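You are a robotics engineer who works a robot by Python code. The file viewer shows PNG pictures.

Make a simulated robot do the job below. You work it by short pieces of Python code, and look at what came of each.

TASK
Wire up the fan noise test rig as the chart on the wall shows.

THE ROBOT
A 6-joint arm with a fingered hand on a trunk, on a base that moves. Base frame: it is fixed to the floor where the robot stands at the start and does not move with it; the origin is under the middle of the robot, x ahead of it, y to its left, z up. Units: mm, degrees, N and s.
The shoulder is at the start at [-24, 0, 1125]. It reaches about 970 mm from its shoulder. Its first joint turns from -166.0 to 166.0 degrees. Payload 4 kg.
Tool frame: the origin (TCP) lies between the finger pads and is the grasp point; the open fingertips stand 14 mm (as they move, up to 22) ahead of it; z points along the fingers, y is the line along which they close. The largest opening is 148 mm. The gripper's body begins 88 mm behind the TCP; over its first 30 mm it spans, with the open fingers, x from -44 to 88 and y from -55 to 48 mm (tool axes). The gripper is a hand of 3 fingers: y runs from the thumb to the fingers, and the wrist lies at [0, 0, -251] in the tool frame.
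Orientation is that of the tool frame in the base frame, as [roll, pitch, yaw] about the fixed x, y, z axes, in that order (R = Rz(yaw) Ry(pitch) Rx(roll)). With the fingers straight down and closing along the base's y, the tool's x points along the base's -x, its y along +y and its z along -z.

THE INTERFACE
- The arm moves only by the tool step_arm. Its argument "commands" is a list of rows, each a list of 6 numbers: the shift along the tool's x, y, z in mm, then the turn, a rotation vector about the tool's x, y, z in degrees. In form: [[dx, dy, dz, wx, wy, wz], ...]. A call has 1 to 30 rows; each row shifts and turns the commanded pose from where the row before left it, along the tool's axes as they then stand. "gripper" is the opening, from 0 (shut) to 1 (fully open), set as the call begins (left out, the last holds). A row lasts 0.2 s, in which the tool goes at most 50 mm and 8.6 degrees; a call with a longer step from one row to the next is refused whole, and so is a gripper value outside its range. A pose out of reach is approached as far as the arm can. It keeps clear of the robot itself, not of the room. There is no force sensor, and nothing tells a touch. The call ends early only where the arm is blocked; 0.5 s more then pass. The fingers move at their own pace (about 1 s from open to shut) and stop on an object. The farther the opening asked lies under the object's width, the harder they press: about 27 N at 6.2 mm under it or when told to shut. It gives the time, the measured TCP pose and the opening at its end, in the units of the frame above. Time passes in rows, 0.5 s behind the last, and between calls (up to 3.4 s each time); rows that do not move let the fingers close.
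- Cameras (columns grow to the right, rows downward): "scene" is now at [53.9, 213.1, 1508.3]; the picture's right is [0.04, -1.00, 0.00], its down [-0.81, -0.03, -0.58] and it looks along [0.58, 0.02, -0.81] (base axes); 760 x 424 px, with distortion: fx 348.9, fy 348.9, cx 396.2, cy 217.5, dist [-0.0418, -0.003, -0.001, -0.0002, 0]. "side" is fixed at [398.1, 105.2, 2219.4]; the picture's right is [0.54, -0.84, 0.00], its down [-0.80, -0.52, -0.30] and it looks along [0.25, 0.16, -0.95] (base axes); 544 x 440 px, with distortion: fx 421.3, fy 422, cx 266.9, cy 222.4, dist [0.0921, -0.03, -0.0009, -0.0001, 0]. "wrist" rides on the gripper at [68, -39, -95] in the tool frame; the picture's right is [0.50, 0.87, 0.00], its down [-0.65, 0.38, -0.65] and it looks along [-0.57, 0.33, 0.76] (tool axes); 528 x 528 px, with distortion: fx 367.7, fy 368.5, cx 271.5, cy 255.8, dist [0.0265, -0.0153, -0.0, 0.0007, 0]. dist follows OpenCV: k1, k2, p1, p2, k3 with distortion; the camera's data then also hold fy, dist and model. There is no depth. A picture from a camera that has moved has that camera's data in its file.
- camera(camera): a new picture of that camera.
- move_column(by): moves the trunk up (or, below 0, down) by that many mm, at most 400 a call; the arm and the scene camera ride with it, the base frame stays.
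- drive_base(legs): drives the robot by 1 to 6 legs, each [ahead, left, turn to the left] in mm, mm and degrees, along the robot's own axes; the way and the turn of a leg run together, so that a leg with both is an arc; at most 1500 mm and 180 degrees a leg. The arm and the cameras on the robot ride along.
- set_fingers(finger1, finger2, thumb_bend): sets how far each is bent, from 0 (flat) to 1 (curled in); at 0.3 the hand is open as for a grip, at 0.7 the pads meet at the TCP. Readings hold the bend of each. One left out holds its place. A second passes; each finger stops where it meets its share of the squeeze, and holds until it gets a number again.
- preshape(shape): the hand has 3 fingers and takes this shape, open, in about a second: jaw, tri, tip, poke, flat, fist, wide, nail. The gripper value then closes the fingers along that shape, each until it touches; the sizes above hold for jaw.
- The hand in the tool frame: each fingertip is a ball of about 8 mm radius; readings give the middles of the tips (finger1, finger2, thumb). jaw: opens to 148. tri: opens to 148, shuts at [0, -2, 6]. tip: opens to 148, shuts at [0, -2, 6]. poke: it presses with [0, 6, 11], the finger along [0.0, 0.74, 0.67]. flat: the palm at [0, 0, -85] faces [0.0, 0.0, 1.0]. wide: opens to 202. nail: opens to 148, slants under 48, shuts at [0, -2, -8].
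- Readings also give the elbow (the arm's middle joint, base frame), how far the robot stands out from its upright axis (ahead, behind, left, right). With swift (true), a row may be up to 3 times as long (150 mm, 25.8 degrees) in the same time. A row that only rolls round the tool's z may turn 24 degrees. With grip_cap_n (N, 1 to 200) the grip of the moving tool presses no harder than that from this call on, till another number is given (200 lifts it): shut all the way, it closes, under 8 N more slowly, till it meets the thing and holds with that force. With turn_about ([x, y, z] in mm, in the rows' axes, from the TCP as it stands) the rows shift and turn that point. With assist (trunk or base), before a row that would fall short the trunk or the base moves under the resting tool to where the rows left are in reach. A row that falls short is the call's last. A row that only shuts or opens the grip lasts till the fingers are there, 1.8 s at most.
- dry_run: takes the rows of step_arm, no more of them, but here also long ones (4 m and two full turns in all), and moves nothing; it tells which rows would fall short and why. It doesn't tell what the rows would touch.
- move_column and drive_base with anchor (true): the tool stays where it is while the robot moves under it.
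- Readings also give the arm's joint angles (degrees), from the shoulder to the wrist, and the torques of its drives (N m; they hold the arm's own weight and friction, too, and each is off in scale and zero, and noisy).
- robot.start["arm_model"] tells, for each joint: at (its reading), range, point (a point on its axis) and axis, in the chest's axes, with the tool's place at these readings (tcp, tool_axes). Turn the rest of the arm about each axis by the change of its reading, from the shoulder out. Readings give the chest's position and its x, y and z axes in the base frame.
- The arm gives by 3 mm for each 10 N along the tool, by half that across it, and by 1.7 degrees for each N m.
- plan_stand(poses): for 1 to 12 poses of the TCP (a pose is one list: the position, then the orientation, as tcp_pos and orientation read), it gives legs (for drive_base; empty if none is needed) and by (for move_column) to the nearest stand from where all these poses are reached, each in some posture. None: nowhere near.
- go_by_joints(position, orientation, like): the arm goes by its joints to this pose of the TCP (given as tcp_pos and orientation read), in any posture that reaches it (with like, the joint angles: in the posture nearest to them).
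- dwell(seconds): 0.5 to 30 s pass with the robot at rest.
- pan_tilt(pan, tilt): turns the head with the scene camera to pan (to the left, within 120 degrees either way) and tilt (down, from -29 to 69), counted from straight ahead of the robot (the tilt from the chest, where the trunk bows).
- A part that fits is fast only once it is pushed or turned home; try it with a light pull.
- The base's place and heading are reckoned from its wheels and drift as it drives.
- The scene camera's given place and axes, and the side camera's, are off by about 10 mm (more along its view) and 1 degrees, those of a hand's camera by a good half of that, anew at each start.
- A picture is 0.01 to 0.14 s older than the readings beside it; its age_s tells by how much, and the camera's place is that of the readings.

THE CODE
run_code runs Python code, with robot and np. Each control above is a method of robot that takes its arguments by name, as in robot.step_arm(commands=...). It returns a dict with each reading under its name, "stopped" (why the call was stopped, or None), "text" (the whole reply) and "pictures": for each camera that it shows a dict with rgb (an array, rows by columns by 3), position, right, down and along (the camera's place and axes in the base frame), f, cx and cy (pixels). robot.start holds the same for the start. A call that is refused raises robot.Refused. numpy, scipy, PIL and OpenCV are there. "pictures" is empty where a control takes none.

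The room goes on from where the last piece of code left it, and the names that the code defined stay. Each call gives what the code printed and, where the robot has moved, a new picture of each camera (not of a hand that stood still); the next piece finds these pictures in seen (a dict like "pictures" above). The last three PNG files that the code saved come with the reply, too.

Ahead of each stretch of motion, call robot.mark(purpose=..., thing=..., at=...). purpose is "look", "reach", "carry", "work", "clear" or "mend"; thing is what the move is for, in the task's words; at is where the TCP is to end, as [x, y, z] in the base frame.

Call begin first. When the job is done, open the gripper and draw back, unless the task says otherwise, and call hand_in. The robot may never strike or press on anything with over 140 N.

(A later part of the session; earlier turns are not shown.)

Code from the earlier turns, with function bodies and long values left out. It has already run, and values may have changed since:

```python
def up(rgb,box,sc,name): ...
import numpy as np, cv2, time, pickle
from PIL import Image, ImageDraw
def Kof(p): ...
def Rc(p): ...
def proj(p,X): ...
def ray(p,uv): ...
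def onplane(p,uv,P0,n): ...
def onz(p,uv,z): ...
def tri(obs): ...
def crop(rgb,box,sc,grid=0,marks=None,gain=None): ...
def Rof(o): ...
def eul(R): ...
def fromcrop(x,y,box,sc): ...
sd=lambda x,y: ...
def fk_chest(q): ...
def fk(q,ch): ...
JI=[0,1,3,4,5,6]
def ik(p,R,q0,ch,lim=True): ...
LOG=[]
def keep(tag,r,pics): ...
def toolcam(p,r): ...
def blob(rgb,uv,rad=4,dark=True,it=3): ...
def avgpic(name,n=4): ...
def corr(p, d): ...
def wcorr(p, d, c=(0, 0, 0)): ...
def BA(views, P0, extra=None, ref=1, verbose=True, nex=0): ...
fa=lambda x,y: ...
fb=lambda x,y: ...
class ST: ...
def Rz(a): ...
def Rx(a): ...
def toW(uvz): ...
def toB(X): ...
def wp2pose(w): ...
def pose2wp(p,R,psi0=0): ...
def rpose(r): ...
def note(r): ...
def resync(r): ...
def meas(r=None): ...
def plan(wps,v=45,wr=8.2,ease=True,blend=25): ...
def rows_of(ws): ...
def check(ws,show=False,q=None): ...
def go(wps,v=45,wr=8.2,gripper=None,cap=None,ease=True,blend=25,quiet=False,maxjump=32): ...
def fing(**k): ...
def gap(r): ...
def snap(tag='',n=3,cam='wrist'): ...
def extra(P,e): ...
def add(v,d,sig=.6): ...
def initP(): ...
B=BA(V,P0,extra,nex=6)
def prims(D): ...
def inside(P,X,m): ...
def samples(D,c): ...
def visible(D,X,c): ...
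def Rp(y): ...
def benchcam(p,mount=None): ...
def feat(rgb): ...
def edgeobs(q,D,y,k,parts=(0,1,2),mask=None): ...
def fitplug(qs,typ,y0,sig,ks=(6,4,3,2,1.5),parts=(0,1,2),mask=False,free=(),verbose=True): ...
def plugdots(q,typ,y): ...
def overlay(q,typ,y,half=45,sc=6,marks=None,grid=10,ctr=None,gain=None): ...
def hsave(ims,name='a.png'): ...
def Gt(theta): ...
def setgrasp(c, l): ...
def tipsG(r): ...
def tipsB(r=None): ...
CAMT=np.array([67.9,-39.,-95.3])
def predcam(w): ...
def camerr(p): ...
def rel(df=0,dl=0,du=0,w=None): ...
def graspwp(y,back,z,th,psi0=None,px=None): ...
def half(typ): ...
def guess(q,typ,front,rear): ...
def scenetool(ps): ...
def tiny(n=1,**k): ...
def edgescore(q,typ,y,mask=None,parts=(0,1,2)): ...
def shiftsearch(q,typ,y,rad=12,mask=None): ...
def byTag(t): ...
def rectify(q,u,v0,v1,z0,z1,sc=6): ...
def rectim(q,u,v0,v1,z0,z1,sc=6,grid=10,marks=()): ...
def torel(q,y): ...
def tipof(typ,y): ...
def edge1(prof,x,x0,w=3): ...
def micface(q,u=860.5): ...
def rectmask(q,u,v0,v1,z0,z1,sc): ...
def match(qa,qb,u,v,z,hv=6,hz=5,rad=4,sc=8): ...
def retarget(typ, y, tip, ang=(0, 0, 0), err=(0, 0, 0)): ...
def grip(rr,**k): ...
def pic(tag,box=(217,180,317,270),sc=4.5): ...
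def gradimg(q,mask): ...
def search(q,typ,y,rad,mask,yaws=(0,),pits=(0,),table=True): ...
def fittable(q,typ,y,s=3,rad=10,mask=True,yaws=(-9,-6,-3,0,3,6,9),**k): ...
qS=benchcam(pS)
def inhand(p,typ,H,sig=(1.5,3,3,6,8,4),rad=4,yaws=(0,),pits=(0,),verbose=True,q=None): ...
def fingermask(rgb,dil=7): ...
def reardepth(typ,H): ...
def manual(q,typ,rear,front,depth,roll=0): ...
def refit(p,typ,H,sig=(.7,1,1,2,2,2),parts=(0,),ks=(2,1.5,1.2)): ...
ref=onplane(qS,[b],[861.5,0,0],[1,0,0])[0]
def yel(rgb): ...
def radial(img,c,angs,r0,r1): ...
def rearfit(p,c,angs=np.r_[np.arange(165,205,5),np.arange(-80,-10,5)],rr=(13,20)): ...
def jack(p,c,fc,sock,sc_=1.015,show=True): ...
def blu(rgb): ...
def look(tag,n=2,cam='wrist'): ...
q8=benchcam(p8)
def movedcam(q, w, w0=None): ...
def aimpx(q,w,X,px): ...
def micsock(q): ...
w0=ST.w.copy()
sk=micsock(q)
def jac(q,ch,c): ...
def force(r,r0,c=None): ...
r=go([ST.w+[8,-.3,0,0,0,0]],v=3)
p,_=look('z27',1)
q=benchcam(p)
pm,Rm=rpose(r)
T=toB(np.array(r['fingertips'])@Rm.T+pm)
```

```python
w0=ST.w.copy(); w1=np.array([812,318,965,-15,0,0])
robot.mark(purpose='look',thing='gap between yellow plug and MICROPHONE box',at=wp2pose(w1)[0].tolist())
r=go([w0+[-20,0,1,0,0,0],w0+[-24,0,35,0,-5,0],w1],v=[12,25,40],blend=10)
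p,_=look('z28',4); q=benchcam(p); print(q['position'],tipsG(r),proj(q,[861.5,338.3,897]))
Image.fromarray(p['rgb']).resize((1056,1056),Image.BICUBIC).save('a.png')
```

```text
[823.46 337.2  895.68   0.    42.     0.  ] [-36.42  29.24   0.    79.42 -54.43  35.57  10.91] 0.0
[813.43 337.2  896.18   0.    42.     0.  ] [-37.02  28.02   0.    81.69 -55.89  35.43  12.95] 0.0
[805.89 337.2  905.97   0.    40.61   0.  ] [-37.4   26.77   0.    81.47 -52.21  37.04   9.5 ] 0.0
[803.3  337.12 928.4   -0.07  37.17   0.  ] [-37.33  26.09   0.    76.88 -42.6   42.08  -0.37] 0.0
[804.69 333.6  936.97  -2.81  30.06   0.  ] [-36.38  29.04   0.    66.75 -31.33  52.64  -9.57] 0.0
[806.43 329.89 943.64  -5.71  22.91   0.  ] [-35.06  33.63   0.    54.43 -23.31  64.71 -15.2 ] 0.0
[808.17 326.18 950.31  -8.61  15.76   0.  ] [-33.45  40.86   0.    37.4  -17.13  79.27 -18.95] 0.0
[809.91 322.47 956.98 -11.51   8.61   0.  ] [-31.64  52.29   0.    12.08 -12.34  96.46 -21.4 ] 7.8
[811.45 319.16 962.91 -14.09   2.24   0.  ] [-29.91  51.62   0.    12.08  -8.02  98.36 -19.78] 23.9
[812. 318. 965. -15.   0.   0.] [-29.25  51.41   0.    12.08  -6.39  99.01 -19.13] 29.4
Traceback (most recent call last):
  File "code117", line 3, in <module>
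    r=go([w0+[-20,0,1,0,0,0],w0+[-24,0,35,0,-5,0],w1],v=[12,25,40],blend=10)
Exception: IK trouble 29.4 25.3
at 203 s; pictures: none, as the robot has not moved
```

```python
fm=fingermask(byTag('z25')['pics']['wrist']['rgb'],25); fm[235:,:110]=1; fm[235:,410:]=1
best=[]
for u in (760,790,820):
  for v in (300,330,360):
    for z in (950,980,1010):
      for ps in (-15,-35,-55):
        for th in (5,15,25):
            w=np.array([u,v,z,ps,th,0.]); qq=predcam(w); X=np.array([[861.5,338.3,897],[830,338.3,897]]); uv=proj(qq,X)
            if (uv<40).any() or (uv>490).any() or fm[uv[:,1].astype(int),uv[:,0].astype(int)].any(): continue
            d=X[0]-qq['position']; D=np.linalg.norm(d); best.append((np.degrees(np.arccos(d[0]/D)),D,w,uv[0]))
best.sort(key=lambda b:-np.sin(np.radians(b[0]))**2/b[1]); n=0
for b in best:
    qq,e=ik(*wp2pose(b[2]),ST.q,ST.ch)
    if e<.5 and qq[3]>30: print(b,qq); n+=1
    if n>7: break
```

```text
(np.float64(43.374405193306096), np.float64(239.54704515684816), array([ 820.,  300., 1010.,  -15.,   25.,    0.]), array([347.24, 116.03])) [-34.55  35.3    0.    40.9  -25.71  76.64 -10.96]
(np.float64(42.74465056607374), np.float64(249.9743108640619), array([ 790.,  300., 1010.,  -35.,   25.,    0.]), array([385.66, 123.42])) [-38.31  39.07   0.    34.63 -31.29  87.82   9.82]
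(np.float64(39.67950328209128), np.float64(225.02536658692404), array([760., 300., 950., -55.,  15.,   0.]), array([463.77, 215.45])) [-36.2   42.75   0.    34.24 -22.37  92.53  28.38]
(np.float64(40.62989128004943), np.float64(236.53600882785878), array([760., 300., 980., -55.,  25.,   0.]), array([457.31, 151.48])) [-40.18  43.7    0.    31.27 -33.18  95.99  30.13]
(np.float64(38.29043272655175), np.float64(221.8458309606188), array([820., 330., 980., -15.,  25.,   0.]), array([299.72, 166.15])) [-36.6   39.02   0.    39.4  -26.85  75.53  -8.1 ]
(np.float64(37.68697087757105), np.float64(220.02850308942655), array([820., 300., 980., -15.,  25.,   0.]), array([352.11, 156.86])) [-34.18  34.29   0.    47.71 -26.28  71.27  -8.65]
(np.float64(37.48150693169259), np.float64(231.33722445892573), array([790., 300., 980., -35.,  25.,   0.]), array([392.55, 163.54])) [-37.92  37.41   0.    42.74 -31.47  82.12  12.86]
(np.float64(40.53575320568827), np.float64(268.58180744067073), array([ 790.,  360., 1010.,  -15.,   25.,    0.]), array([264.42, 164.38])) [-41.03  38.44   0.    36.49 -28.34  80.62  -5.84]
at 203 s; pictures: none, as the robot has not moved
```

```python
qs=benchcam(seen['scene'],B['mount']['scene']); qd=benchcam(seen['side'],B['mount']['side'])
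X,e=tri([(qs,(147,137)),(qd,(142,164.5))]); print('mic head',X,e); assert X[0]>875
w0=ST.w.copy(); w1=np.array([808,295,1000,-17,22,0])
robot.mark(purpose='clear',thing='yellow plug in MICROPHONE OUT',at=wp2pose(w1)[0].tolist())
r=go([w0+[-20,0,1,0,0,0],w0+[-24,0,35,0,-5,0],w1],v=[12,25,40],blend=10)
p,_=look('z28',4); q=benchcam(p); print(q['position'],tipsG(r),proj(q,[861.5,338.3,897]))
Image.fromarray(p['rgb']).resize((1056,1056),Image.BICUBIC).save('a.png')
```

```text
mic head [ 916.75  276.52 1096.75] [array([0.7, 0. ]), array([-0.4, -0. ])]
t 205.5 8 rows; at [ 808.  295. 1000.  -17.   22.    0.] err [ 2.09 -3.06  0.63  0.09 -0.09 -0.08] q [-33.9, 34.2, 0.0, 43.3, -23.8, 77.8, -9.6]
[ 681.85  333.14 1057.98] [[-12.32  23.86   6.4 ]
 [ 19.56   0.48   5.7 ]
 [-14.54 -24.98   5.6 ]] [[364.48 146.16]]
at 206 s; pictures: scene, wrist, side, a.png
```

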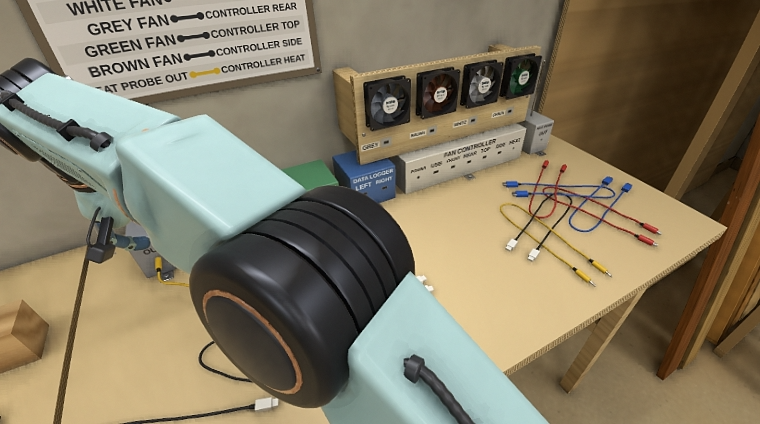

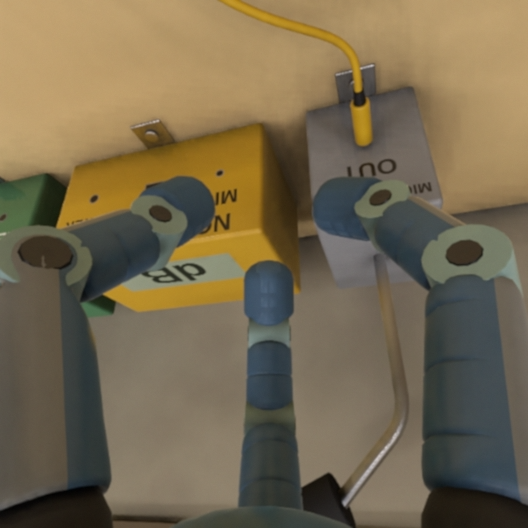

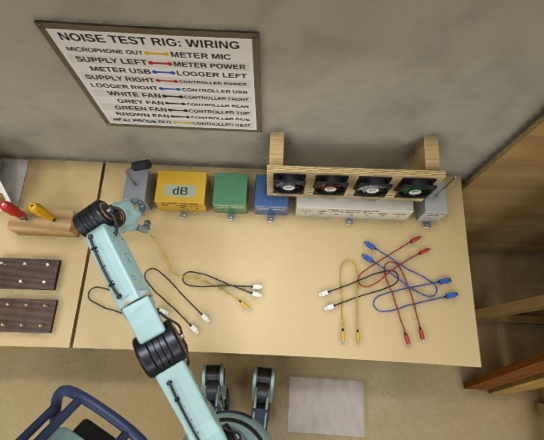

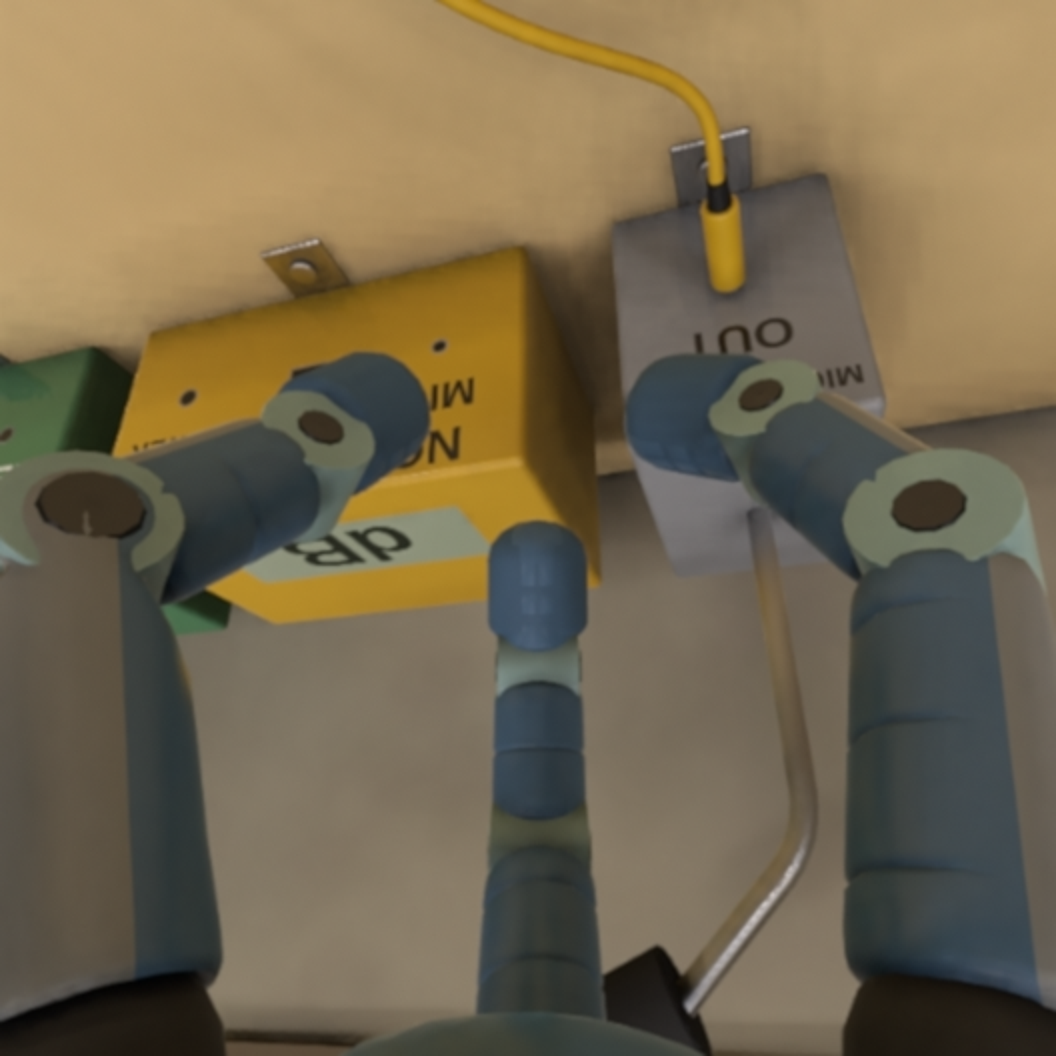

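```python
a,ca=match(qS,q,861.5,343,917,12,5,rad=6); c_,cc=match(q8,q,861.5,368,861,7,5,rad=6); d_,cd=match(q8,q,861.5,308,861,6,5,rad=6); print(a-[343,917],ca,c_-[368,861]+[-.38,.06],cc,d_-[308,861]+[-.38,.06],cd)
sk=np.r_[861.5,ref[1:]+(a-[343,917])*.65+.35*(c_-[368,861]+[-.38,.06])]; print(sk)
ang=np.radians(np.arange(0,360,15)); mk=[]
for du in (0,-29): mk+=list(proj(q,sk+np.c_[du+0*ang,4.8*np.cos(ang),4.8*np.sin(ang)]))
im1=crop(p['rgb'],(340,80,385,160),12,grid=10,gain=.7); im2=crop(p['rgb'],(340,80,385,160),12,gain=.7); d=ImageDraw.Draw(im2)
for u,v in mk: X=(u-340+.5)*12;Y=(v-80+.5)*12; d.ellipse([X-2,Y-2,X+2,Y+2],fill=(0,255,255))
hsave([im1,im2,rectim(q,861.5,295,380,850,955,5.5,grid=10)]); print(proj(q,sk+np.array([[0,0,0],[-1,0,0],[0,0,1]])))
```

```text
[-0.12 -2.88] 0.97629654 [-0.13 -1.69] 0.9444048 [-0.38 -2.06] 0.8750667
[861.5  338.35 894.97]
[[364.18 143.62]
 [364.05 142.48]
 [364.37 144.86]]
at 206 s; pictures: a.png
```

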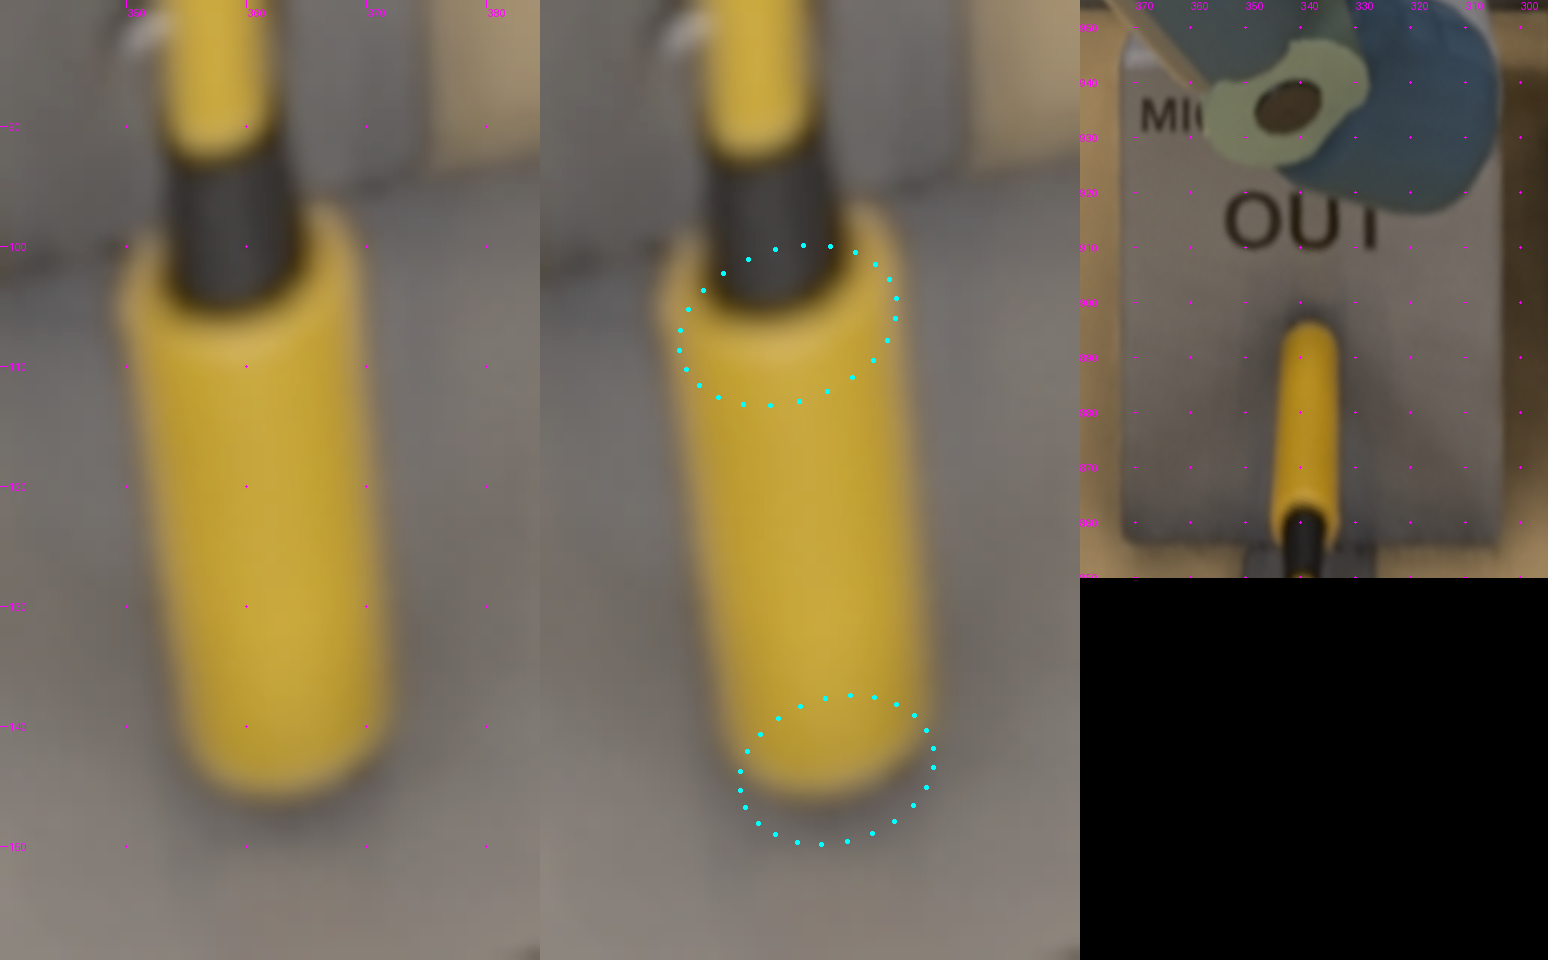

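```python
ims=[]
for t in ['pre1','pre2','pre3','re1','re3','re5','re7','re9','n1','n3','t1','regrip']:
    pp=byTag(t)['pics'].get('wrist')
    if pp is None: continue
    ims.append(Image.fromarray(pp['rgb']).crop((165,130,365,330)).resize((400,400),Image.BICUBIC)); ImageDraw.Draw(ims[-1]).text((5,5),t,fill=(255,0,0))
o=Image.new('RGB',(1600,1200))
for i,m in enumerate(ims): o.paste(m,(i%4*400,i//4*400))
o.save('a.png')
```

```text
at 206 s; pictures: a.png
```

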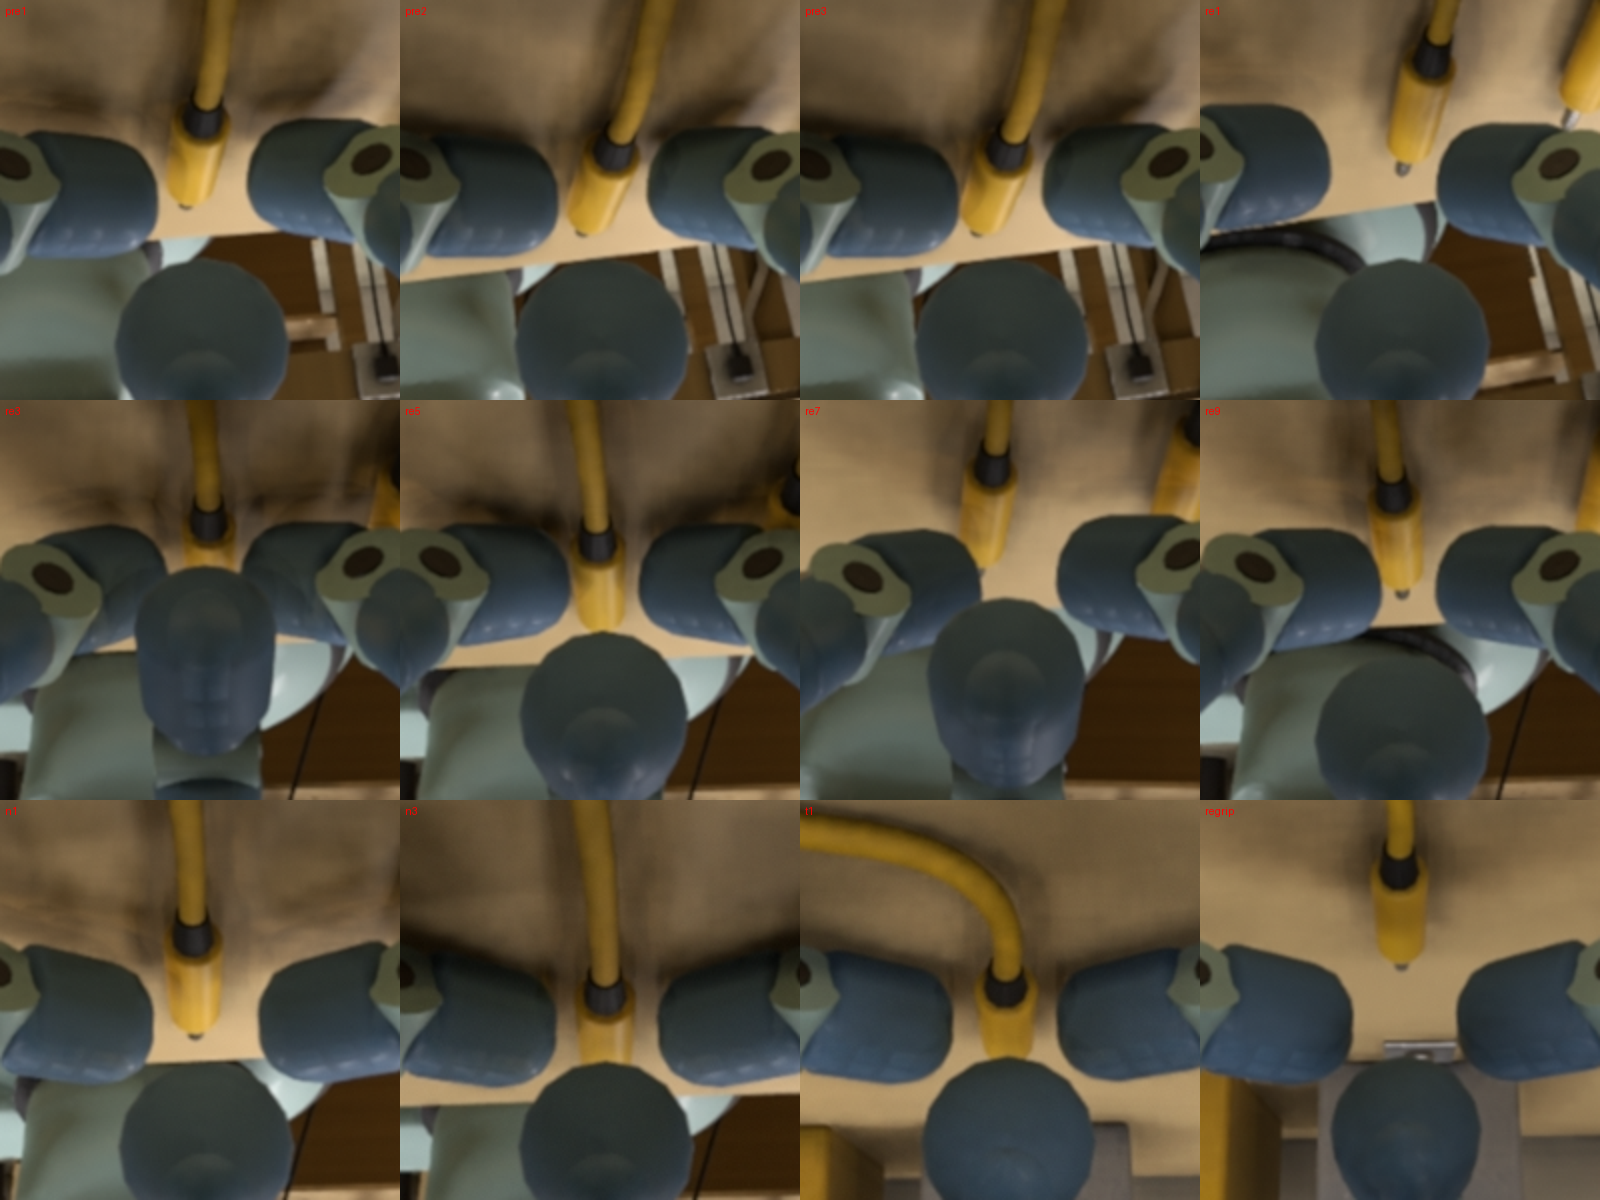

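```python
ims=[]
for L in LOG:
    pp=L['pics'].get('wrist')
    if pp is None or L['tag'] not in ('nail','cal1','cal2','cal3','cal4','n2','n4','n5','n6','n7','n8','n9','re1','drove'): continue
    ims.append(Image.fromarray(pp['rgb']).resize((400,400),Image.BICUBIC)); ImageDraw.Draw(ims[-1]).text((5,5),L['tag'],fill=(255,0,0))
o=Image.new('RGB',(1600,1600))
for i,m in enumerate(ims[:16]): o.paste(m,(i%4*400,i//4*400))
o.save('a.png')
```

```text
at 206 s; pictures: a.png
```

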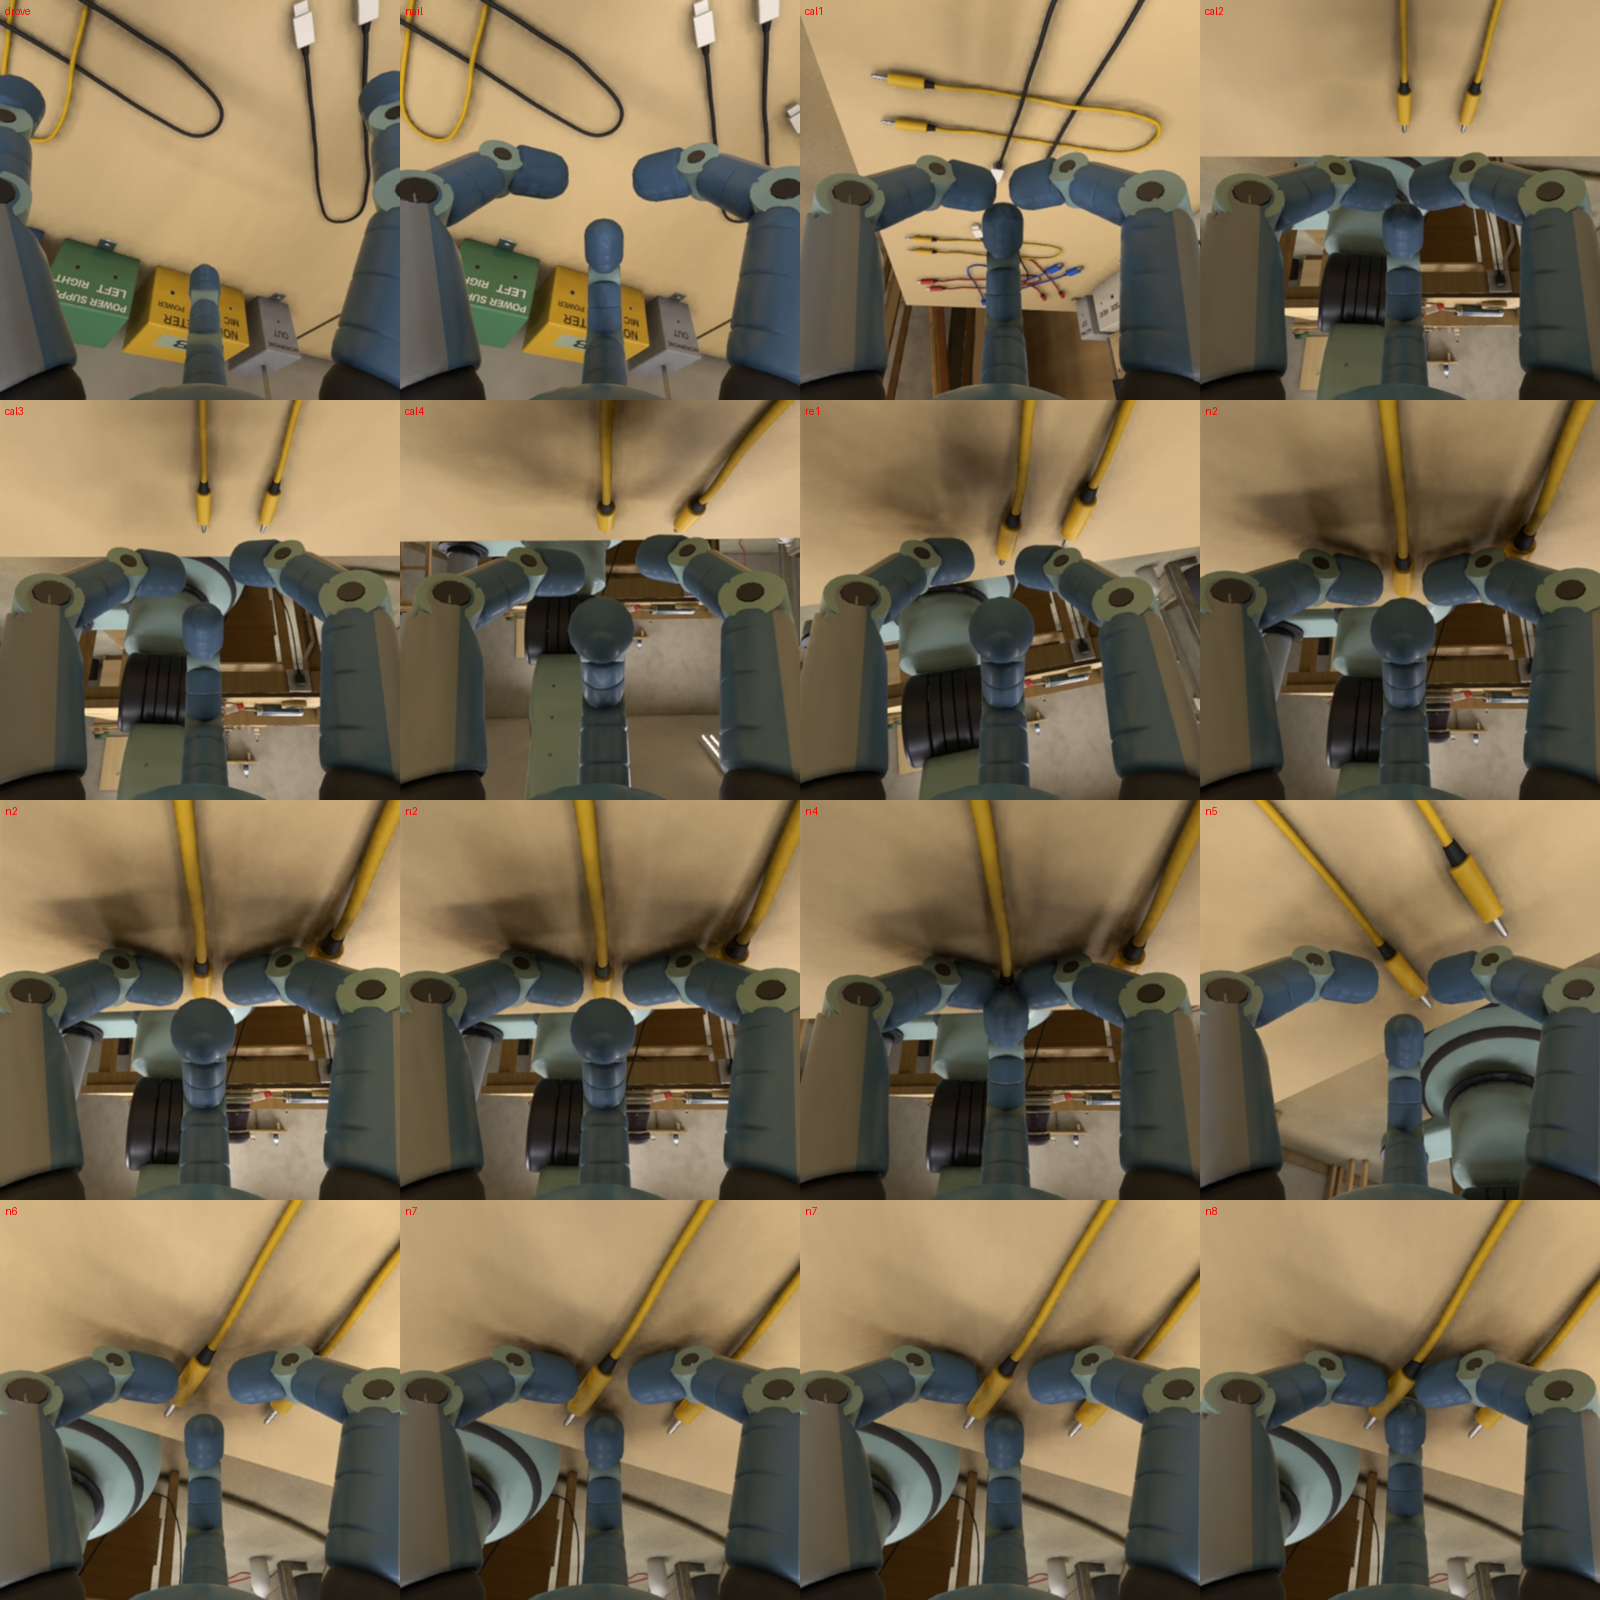

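```python
hsave([crop(byTag('cal1')['pics']['wrist']['rgb'],(85,85,185,185),6),crop(byTag('n5')['pics']['wrist']['rgb'],(315,50,425,190),4.3),crop(byTag('drove')['pics']['wrist']['rgb'],(370,0,430,80),7.5)])
```

```text
at 206 s; pictures: a.png
```

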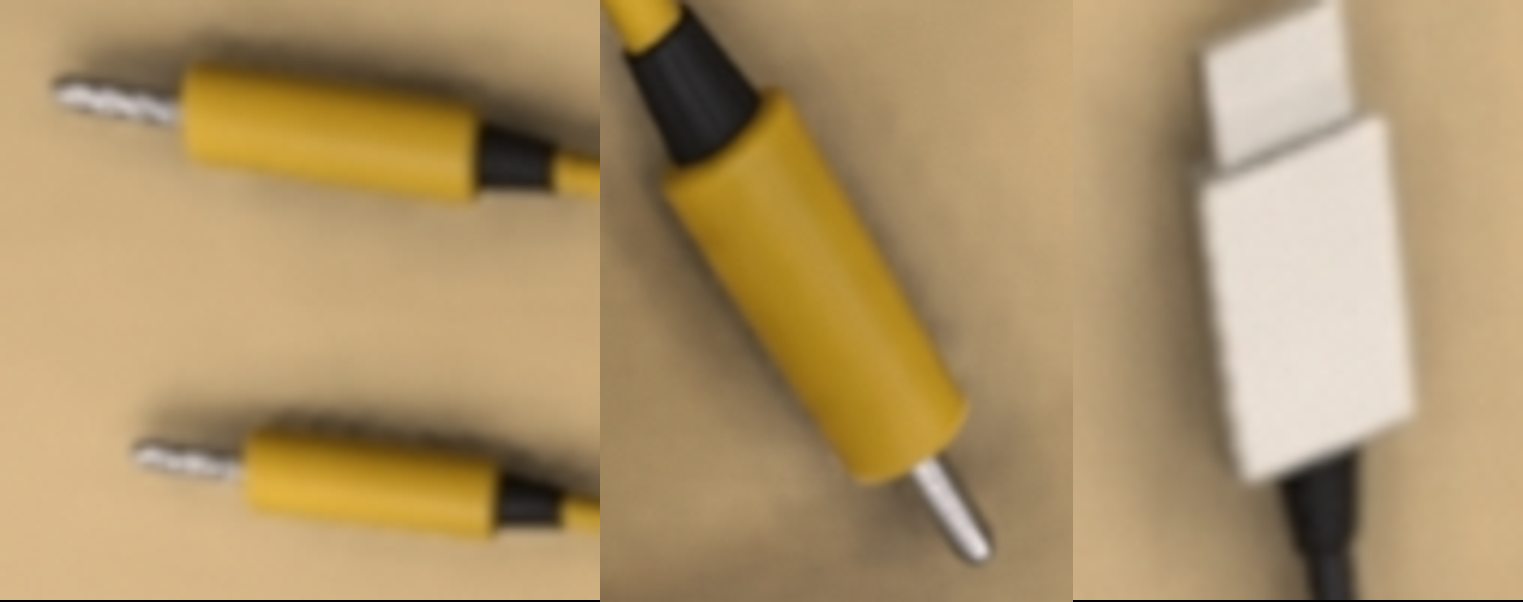

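```python
hsave([crop(p['rgb'],(204,158,234,188),16),crop(p['rgb'],(79,184,109,214),16),rectim(q,861.5,225,265,885,925,12,grid=5),rectim(qS,861.5,225,265,885,925,12,grid=5)])
```

```text
at 206 s; pictures: a.png
```

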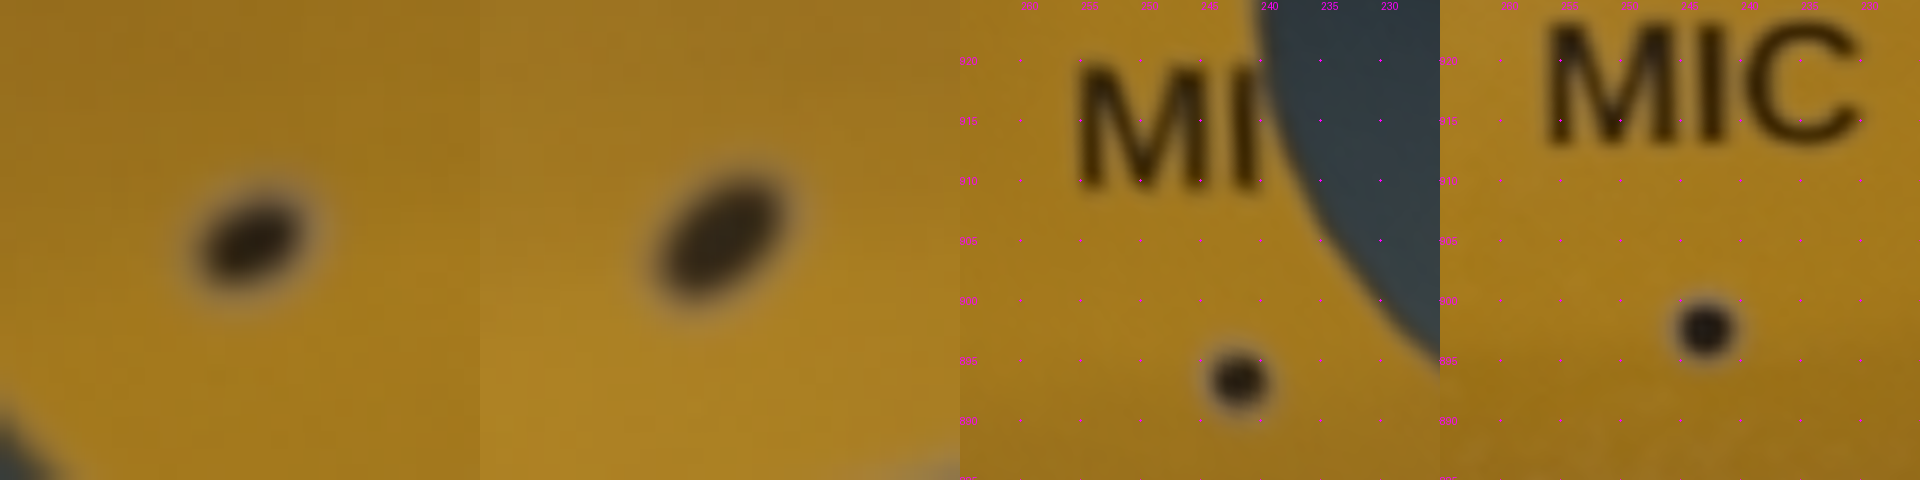

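```python
robot.mark(purpose='mend',thing='yellow plug in MICROPHONE OUT: seat it',at=toW([822,337.4,896]).tolist())
r=fing(finger1=.715,finger2=.715,thumb_bend=.715)
setgrasp([8.5,0,6],[0,1,0]); print(ST.w)
w=np.array([803,337.6,918,0,50,0])
r=go([w+[-2,-4,25,-2,-4,0],w],v=[40,20],blend=12); r0=r
p,_=look('z29',2); q=benchcam(p); sk=micsock(q); pm,Rm=rpose(r); T=toB(np.array(r['fingertips'])@Rm.T+pm); print(T,tipsG(r),sk,q['position'])
crop(p['rgb'],(160,170,380,380),5,grid=10,gain=.6,marks=np.r_[proj(q,sk+np.array([[0,0,0],[-31,0,0],[-38.5,0,0]])),proj(q,T)]).save('a.png')
```

```text
bend [0.69, 0.7, 0.7] tips [-4.23  8.68  6.3   6.91  0.17  4.9  -3.88 -7.11  7.1 ] gap -0.2 
[802.24 296.76 997.57 -17.    22.     0.  ]
t 208.9 7 rows; at [803.  337.6 918.    0.   50.    0. ] err [-0.25 -2.49  0.79 -0.28 -0.36  0.13] q [-39.0, 24.5, 0.0, 87.9, -73.2, 35.0, 29.8]
[-0.25  0.25] 0.99 [-0.13  0.31] 0.91 [-0.13  0.69] 0.91
[[793.75 343.33 908.63]
 [800.89 335.29 918.29]
 [795.54 328.05 908.63]] [[-5.11  8.15  5.7 ]
 [ 6.91  0.17  4.9 ]
 [-3.88 -7.11  7.1 ]] [861.5  338.32 897.91] [662.05 337.98 913.93]
at 209 s; pictures: scene, wrist, side, a.png
```

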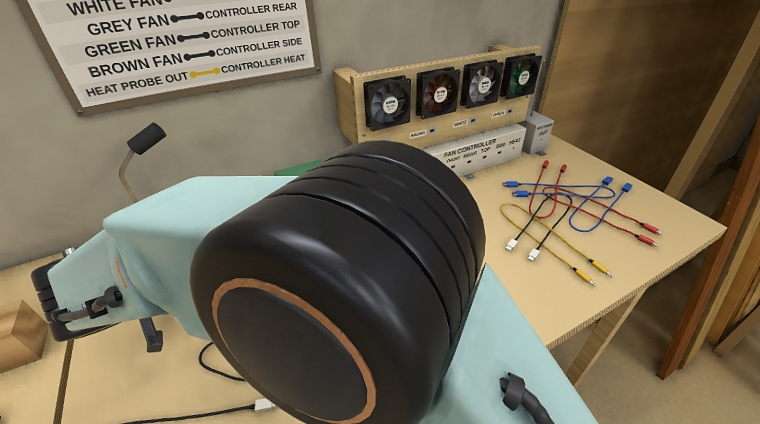

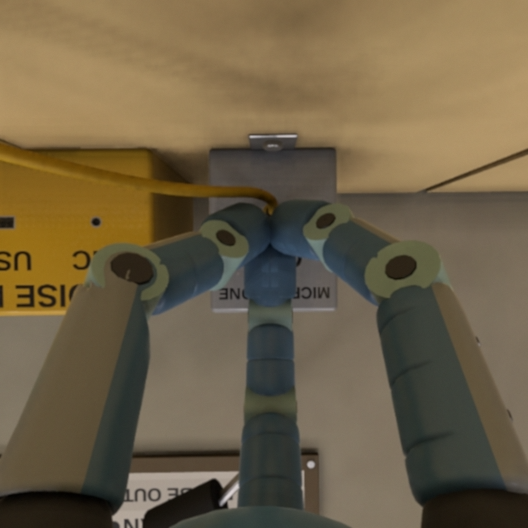

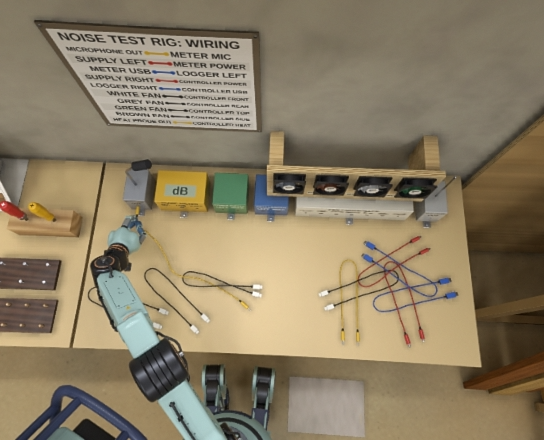

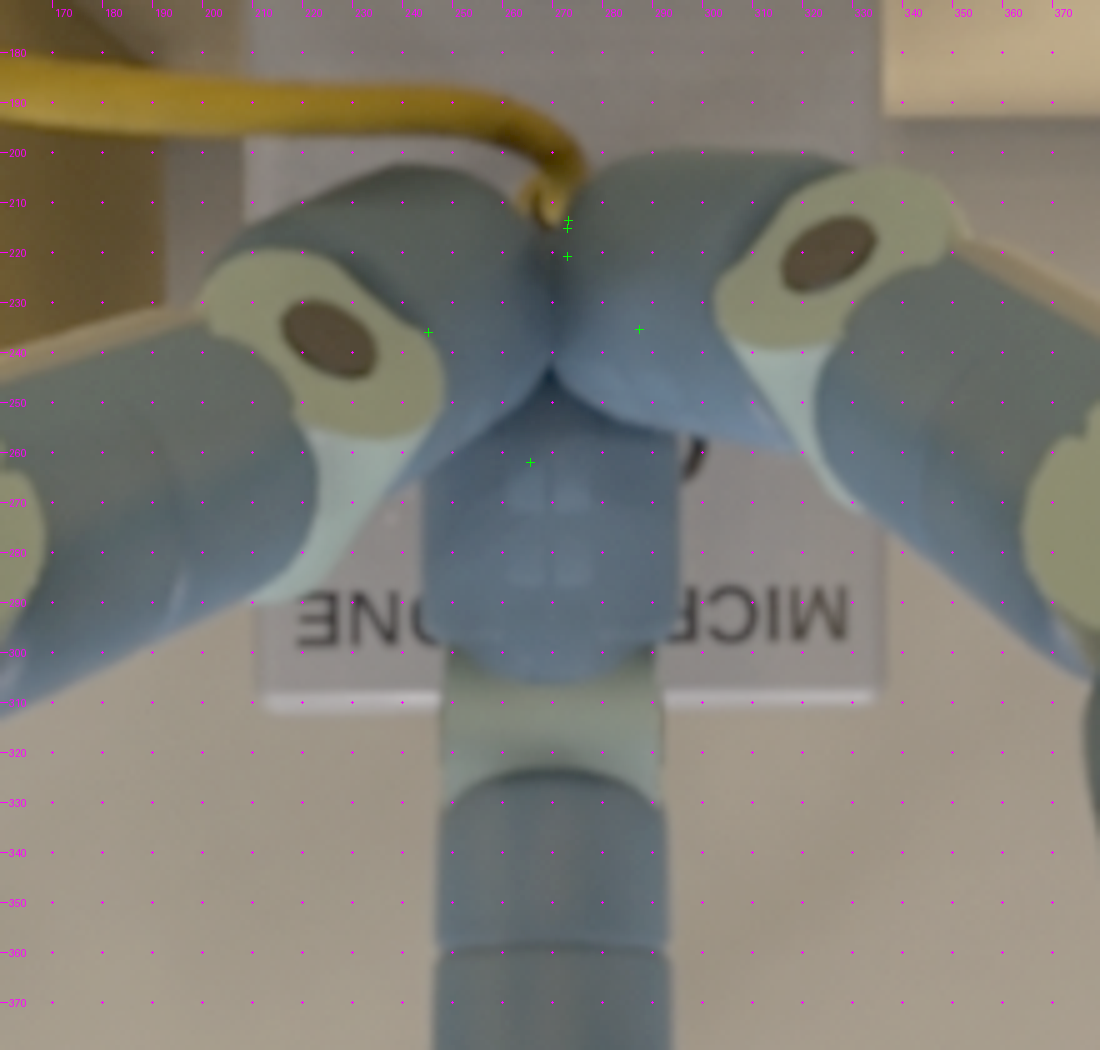

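```python
w0=ST.w.copy()
robot.mark(purpose='work',thing='yellow plug into MICROPHONE OUT',at=wp2pose(w0+[24,1.4,-20.5,0,0,0])[0].tolist())
r=go([w0+[1,1.4,-18,0,0,0],w0+[6,1.4,-20.5,0,0,0],w0+[20,1.4,-21,0,0,0]],v=[10,4,3],blend=5)
def status(tag,r0,box=(160,170,380,380)):
    r=ST.r; p,_=look(tag,1); q=benchcam(p); pm,Rm=rpose(r); T=toB(np.array(r['fingertips'])@Rm.T+pm); Tc=toB(np.array(r['fingertips'])@ST.R.T+ST.p)+camerr(p)
    print('tips(cam)',Tc.ravel(),'hand',tipsG(r).ravel(),'cam',q['position'],'F',force(r,r0)[0])
    crop(p['rgb'],box,4,grid=10,gain=.6).save('a.png'); return p,q
p,q=status('z30',r0)
```

```text
t 211.5 10 rows; at [823. 339. 897.   0.  50.   0.] err [-1.48  0.65  3.69 -0.31 -0.39 -0.04] q [-37.8, 28.0, 0.0, 84.8, -73.6, 33.8, 29.7]
tips(cam) [811.69 348.25 889.21 814.99 340.95 897.97 813.86 333.59 889.46] hand [-6.69  8.02  5.9   2.15  0.72  2.8  -5.1  -6.64  7.4 ] cam [679.21 341.36 894.33] F [12.37  0.38 -0.43]
at 212 s; pictures: scene, wrist, side, a.png
```

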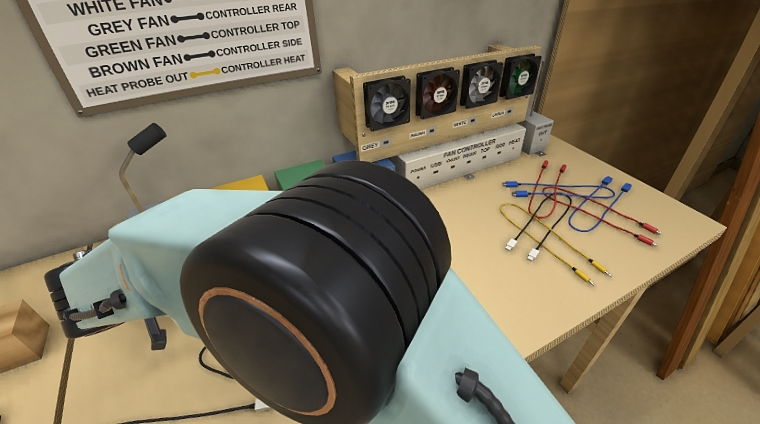

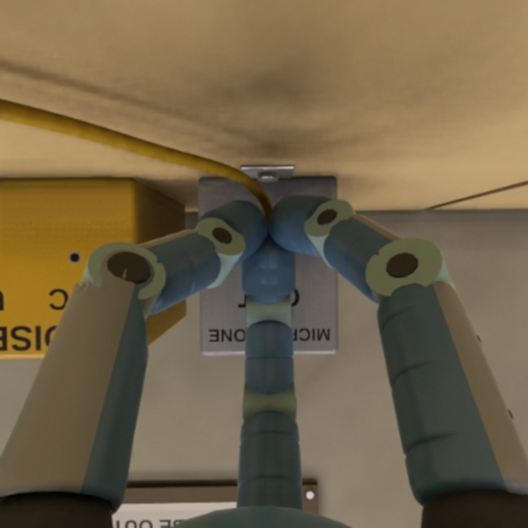

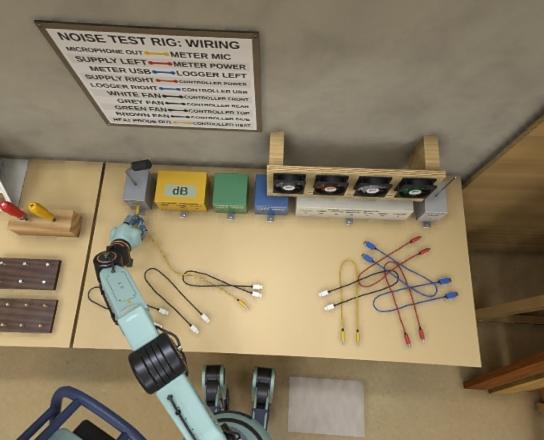

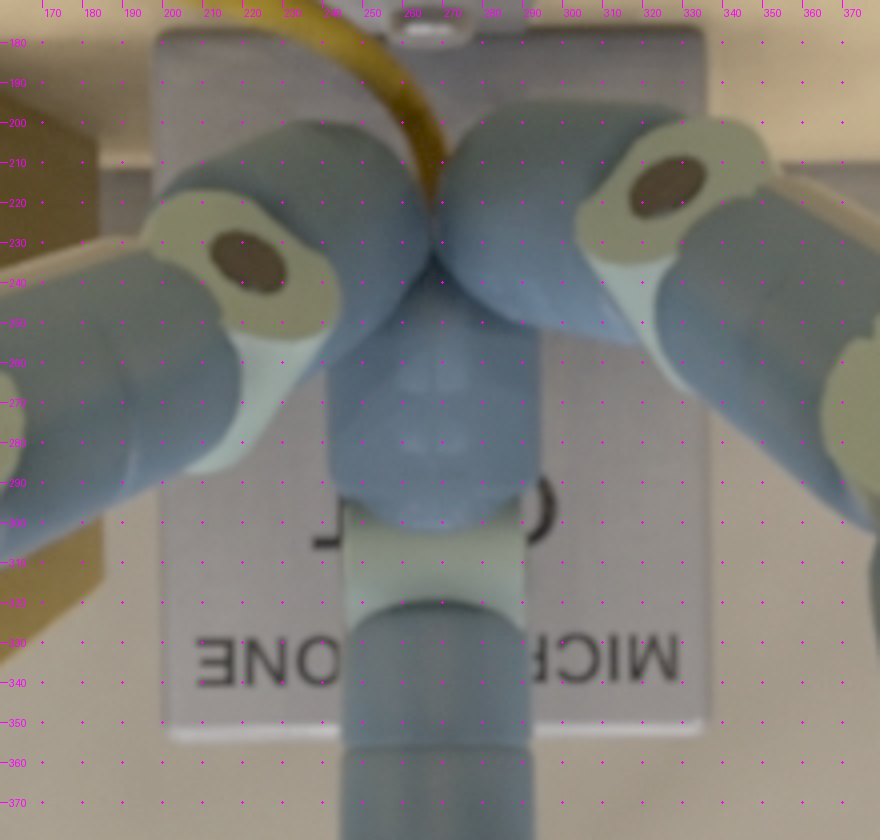

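```python
r=go([ST.w+[8,-.4,0.3,0,0,0]],v=3)
p,q=status('z31',r0)
for t in('z26','z27'):
    L=byTag(t); pp,RR=L['cmd']; ce=toB(L['pics']['wrist']['position'])-toB(pp+RR@CAMT); print(t,(toB(np.array(L['r']['fingertips'])@RR.T+pp)+ce)[1])
```

```text
t 213.2 5 rows; at [831.  338.6 897.3   0.   50.    0. ] err [-7.58  2.48  3.89 -0.31 -0.39 -0.04] q [-37.5, 28.5, 0.0, 83.7, -72.6, 33.7, 28.5]
tips(cam) [815.16 346.05 889.97 815.67 339.38 899.14 817.16 330.18 891.26] hand [-6.58  6.8   6.4   0.77  0.13  0.9  -4.31 -9.06  7.1 ] cam [682.22 340.4  895.35] F [22.87  1.14 -0.76]
z26 [813.61 337.59 899.44]
z27 [813.76 338.43 901.35]
at 213 s; pictures: scene, wrist, side, a.png
```

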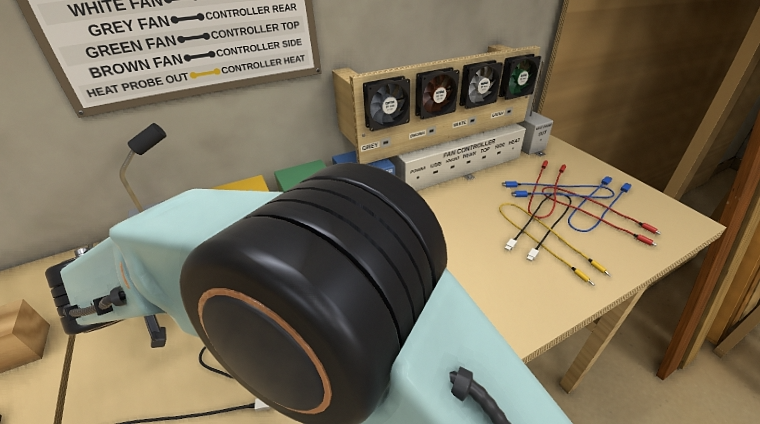

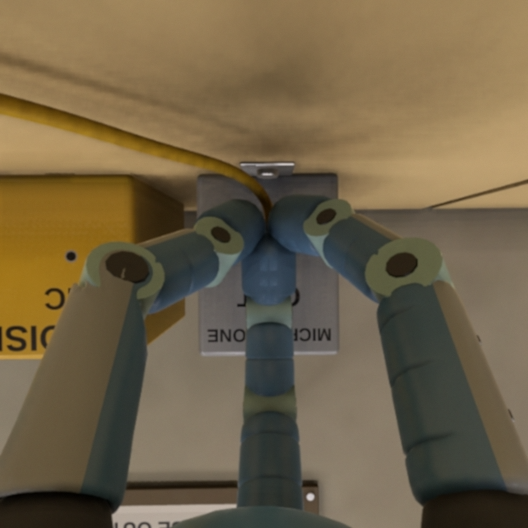

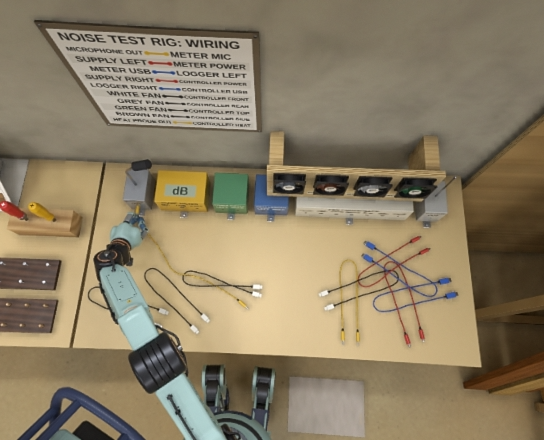

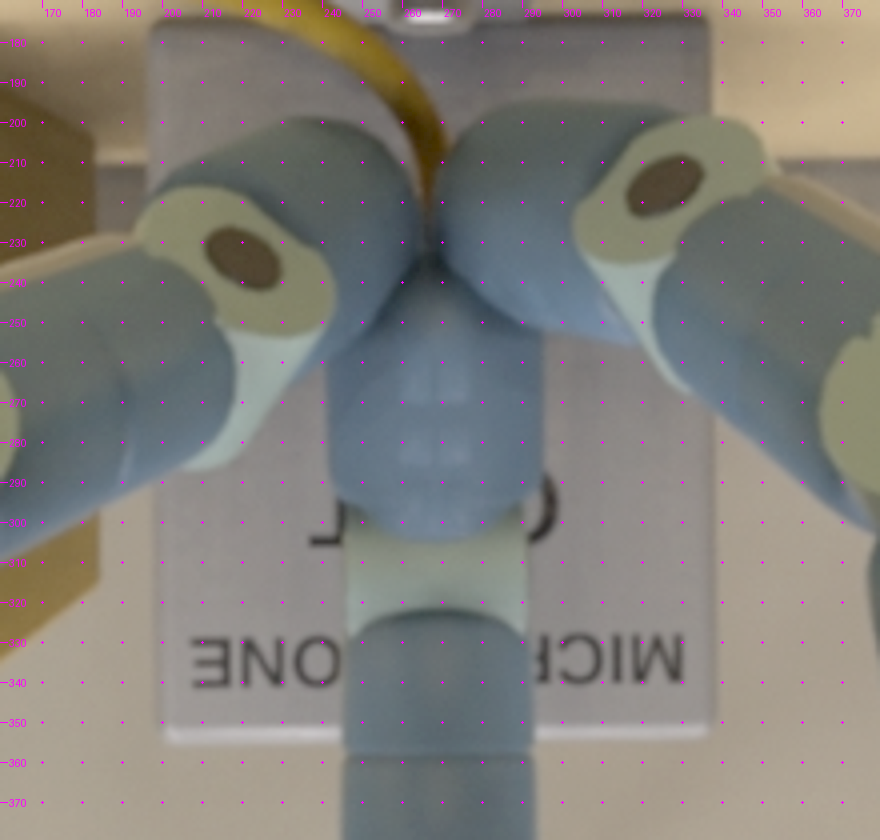

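```python
r=go([ST.w+[6,-.3,0,0,0,0]],v=3)
p,q=status('z32',r0)
```

```text
t 214.5 4 rows; at [837.  338.3 897.3   0.   50.    0. ] err [-7.96  1.27  4.92 -0.38 -0.21  0.  ] q [-37.1, 29.1, 0.0, 82.5, -71.8, 33.5, 27.3]
tips(cam) [823.42 348.76 889.19 817.07 340.43 900.29 824.1  330.69 891.88] hand [-7.86  8.58  7.8  -3.43  0.25 -4.2  -5.36 -9.49  6.6 ] cam [690.24 341.33 896.43] F [20.18  0.18 -4.34]
at 215 s; pictures: scene, wrist, side, a.png
```

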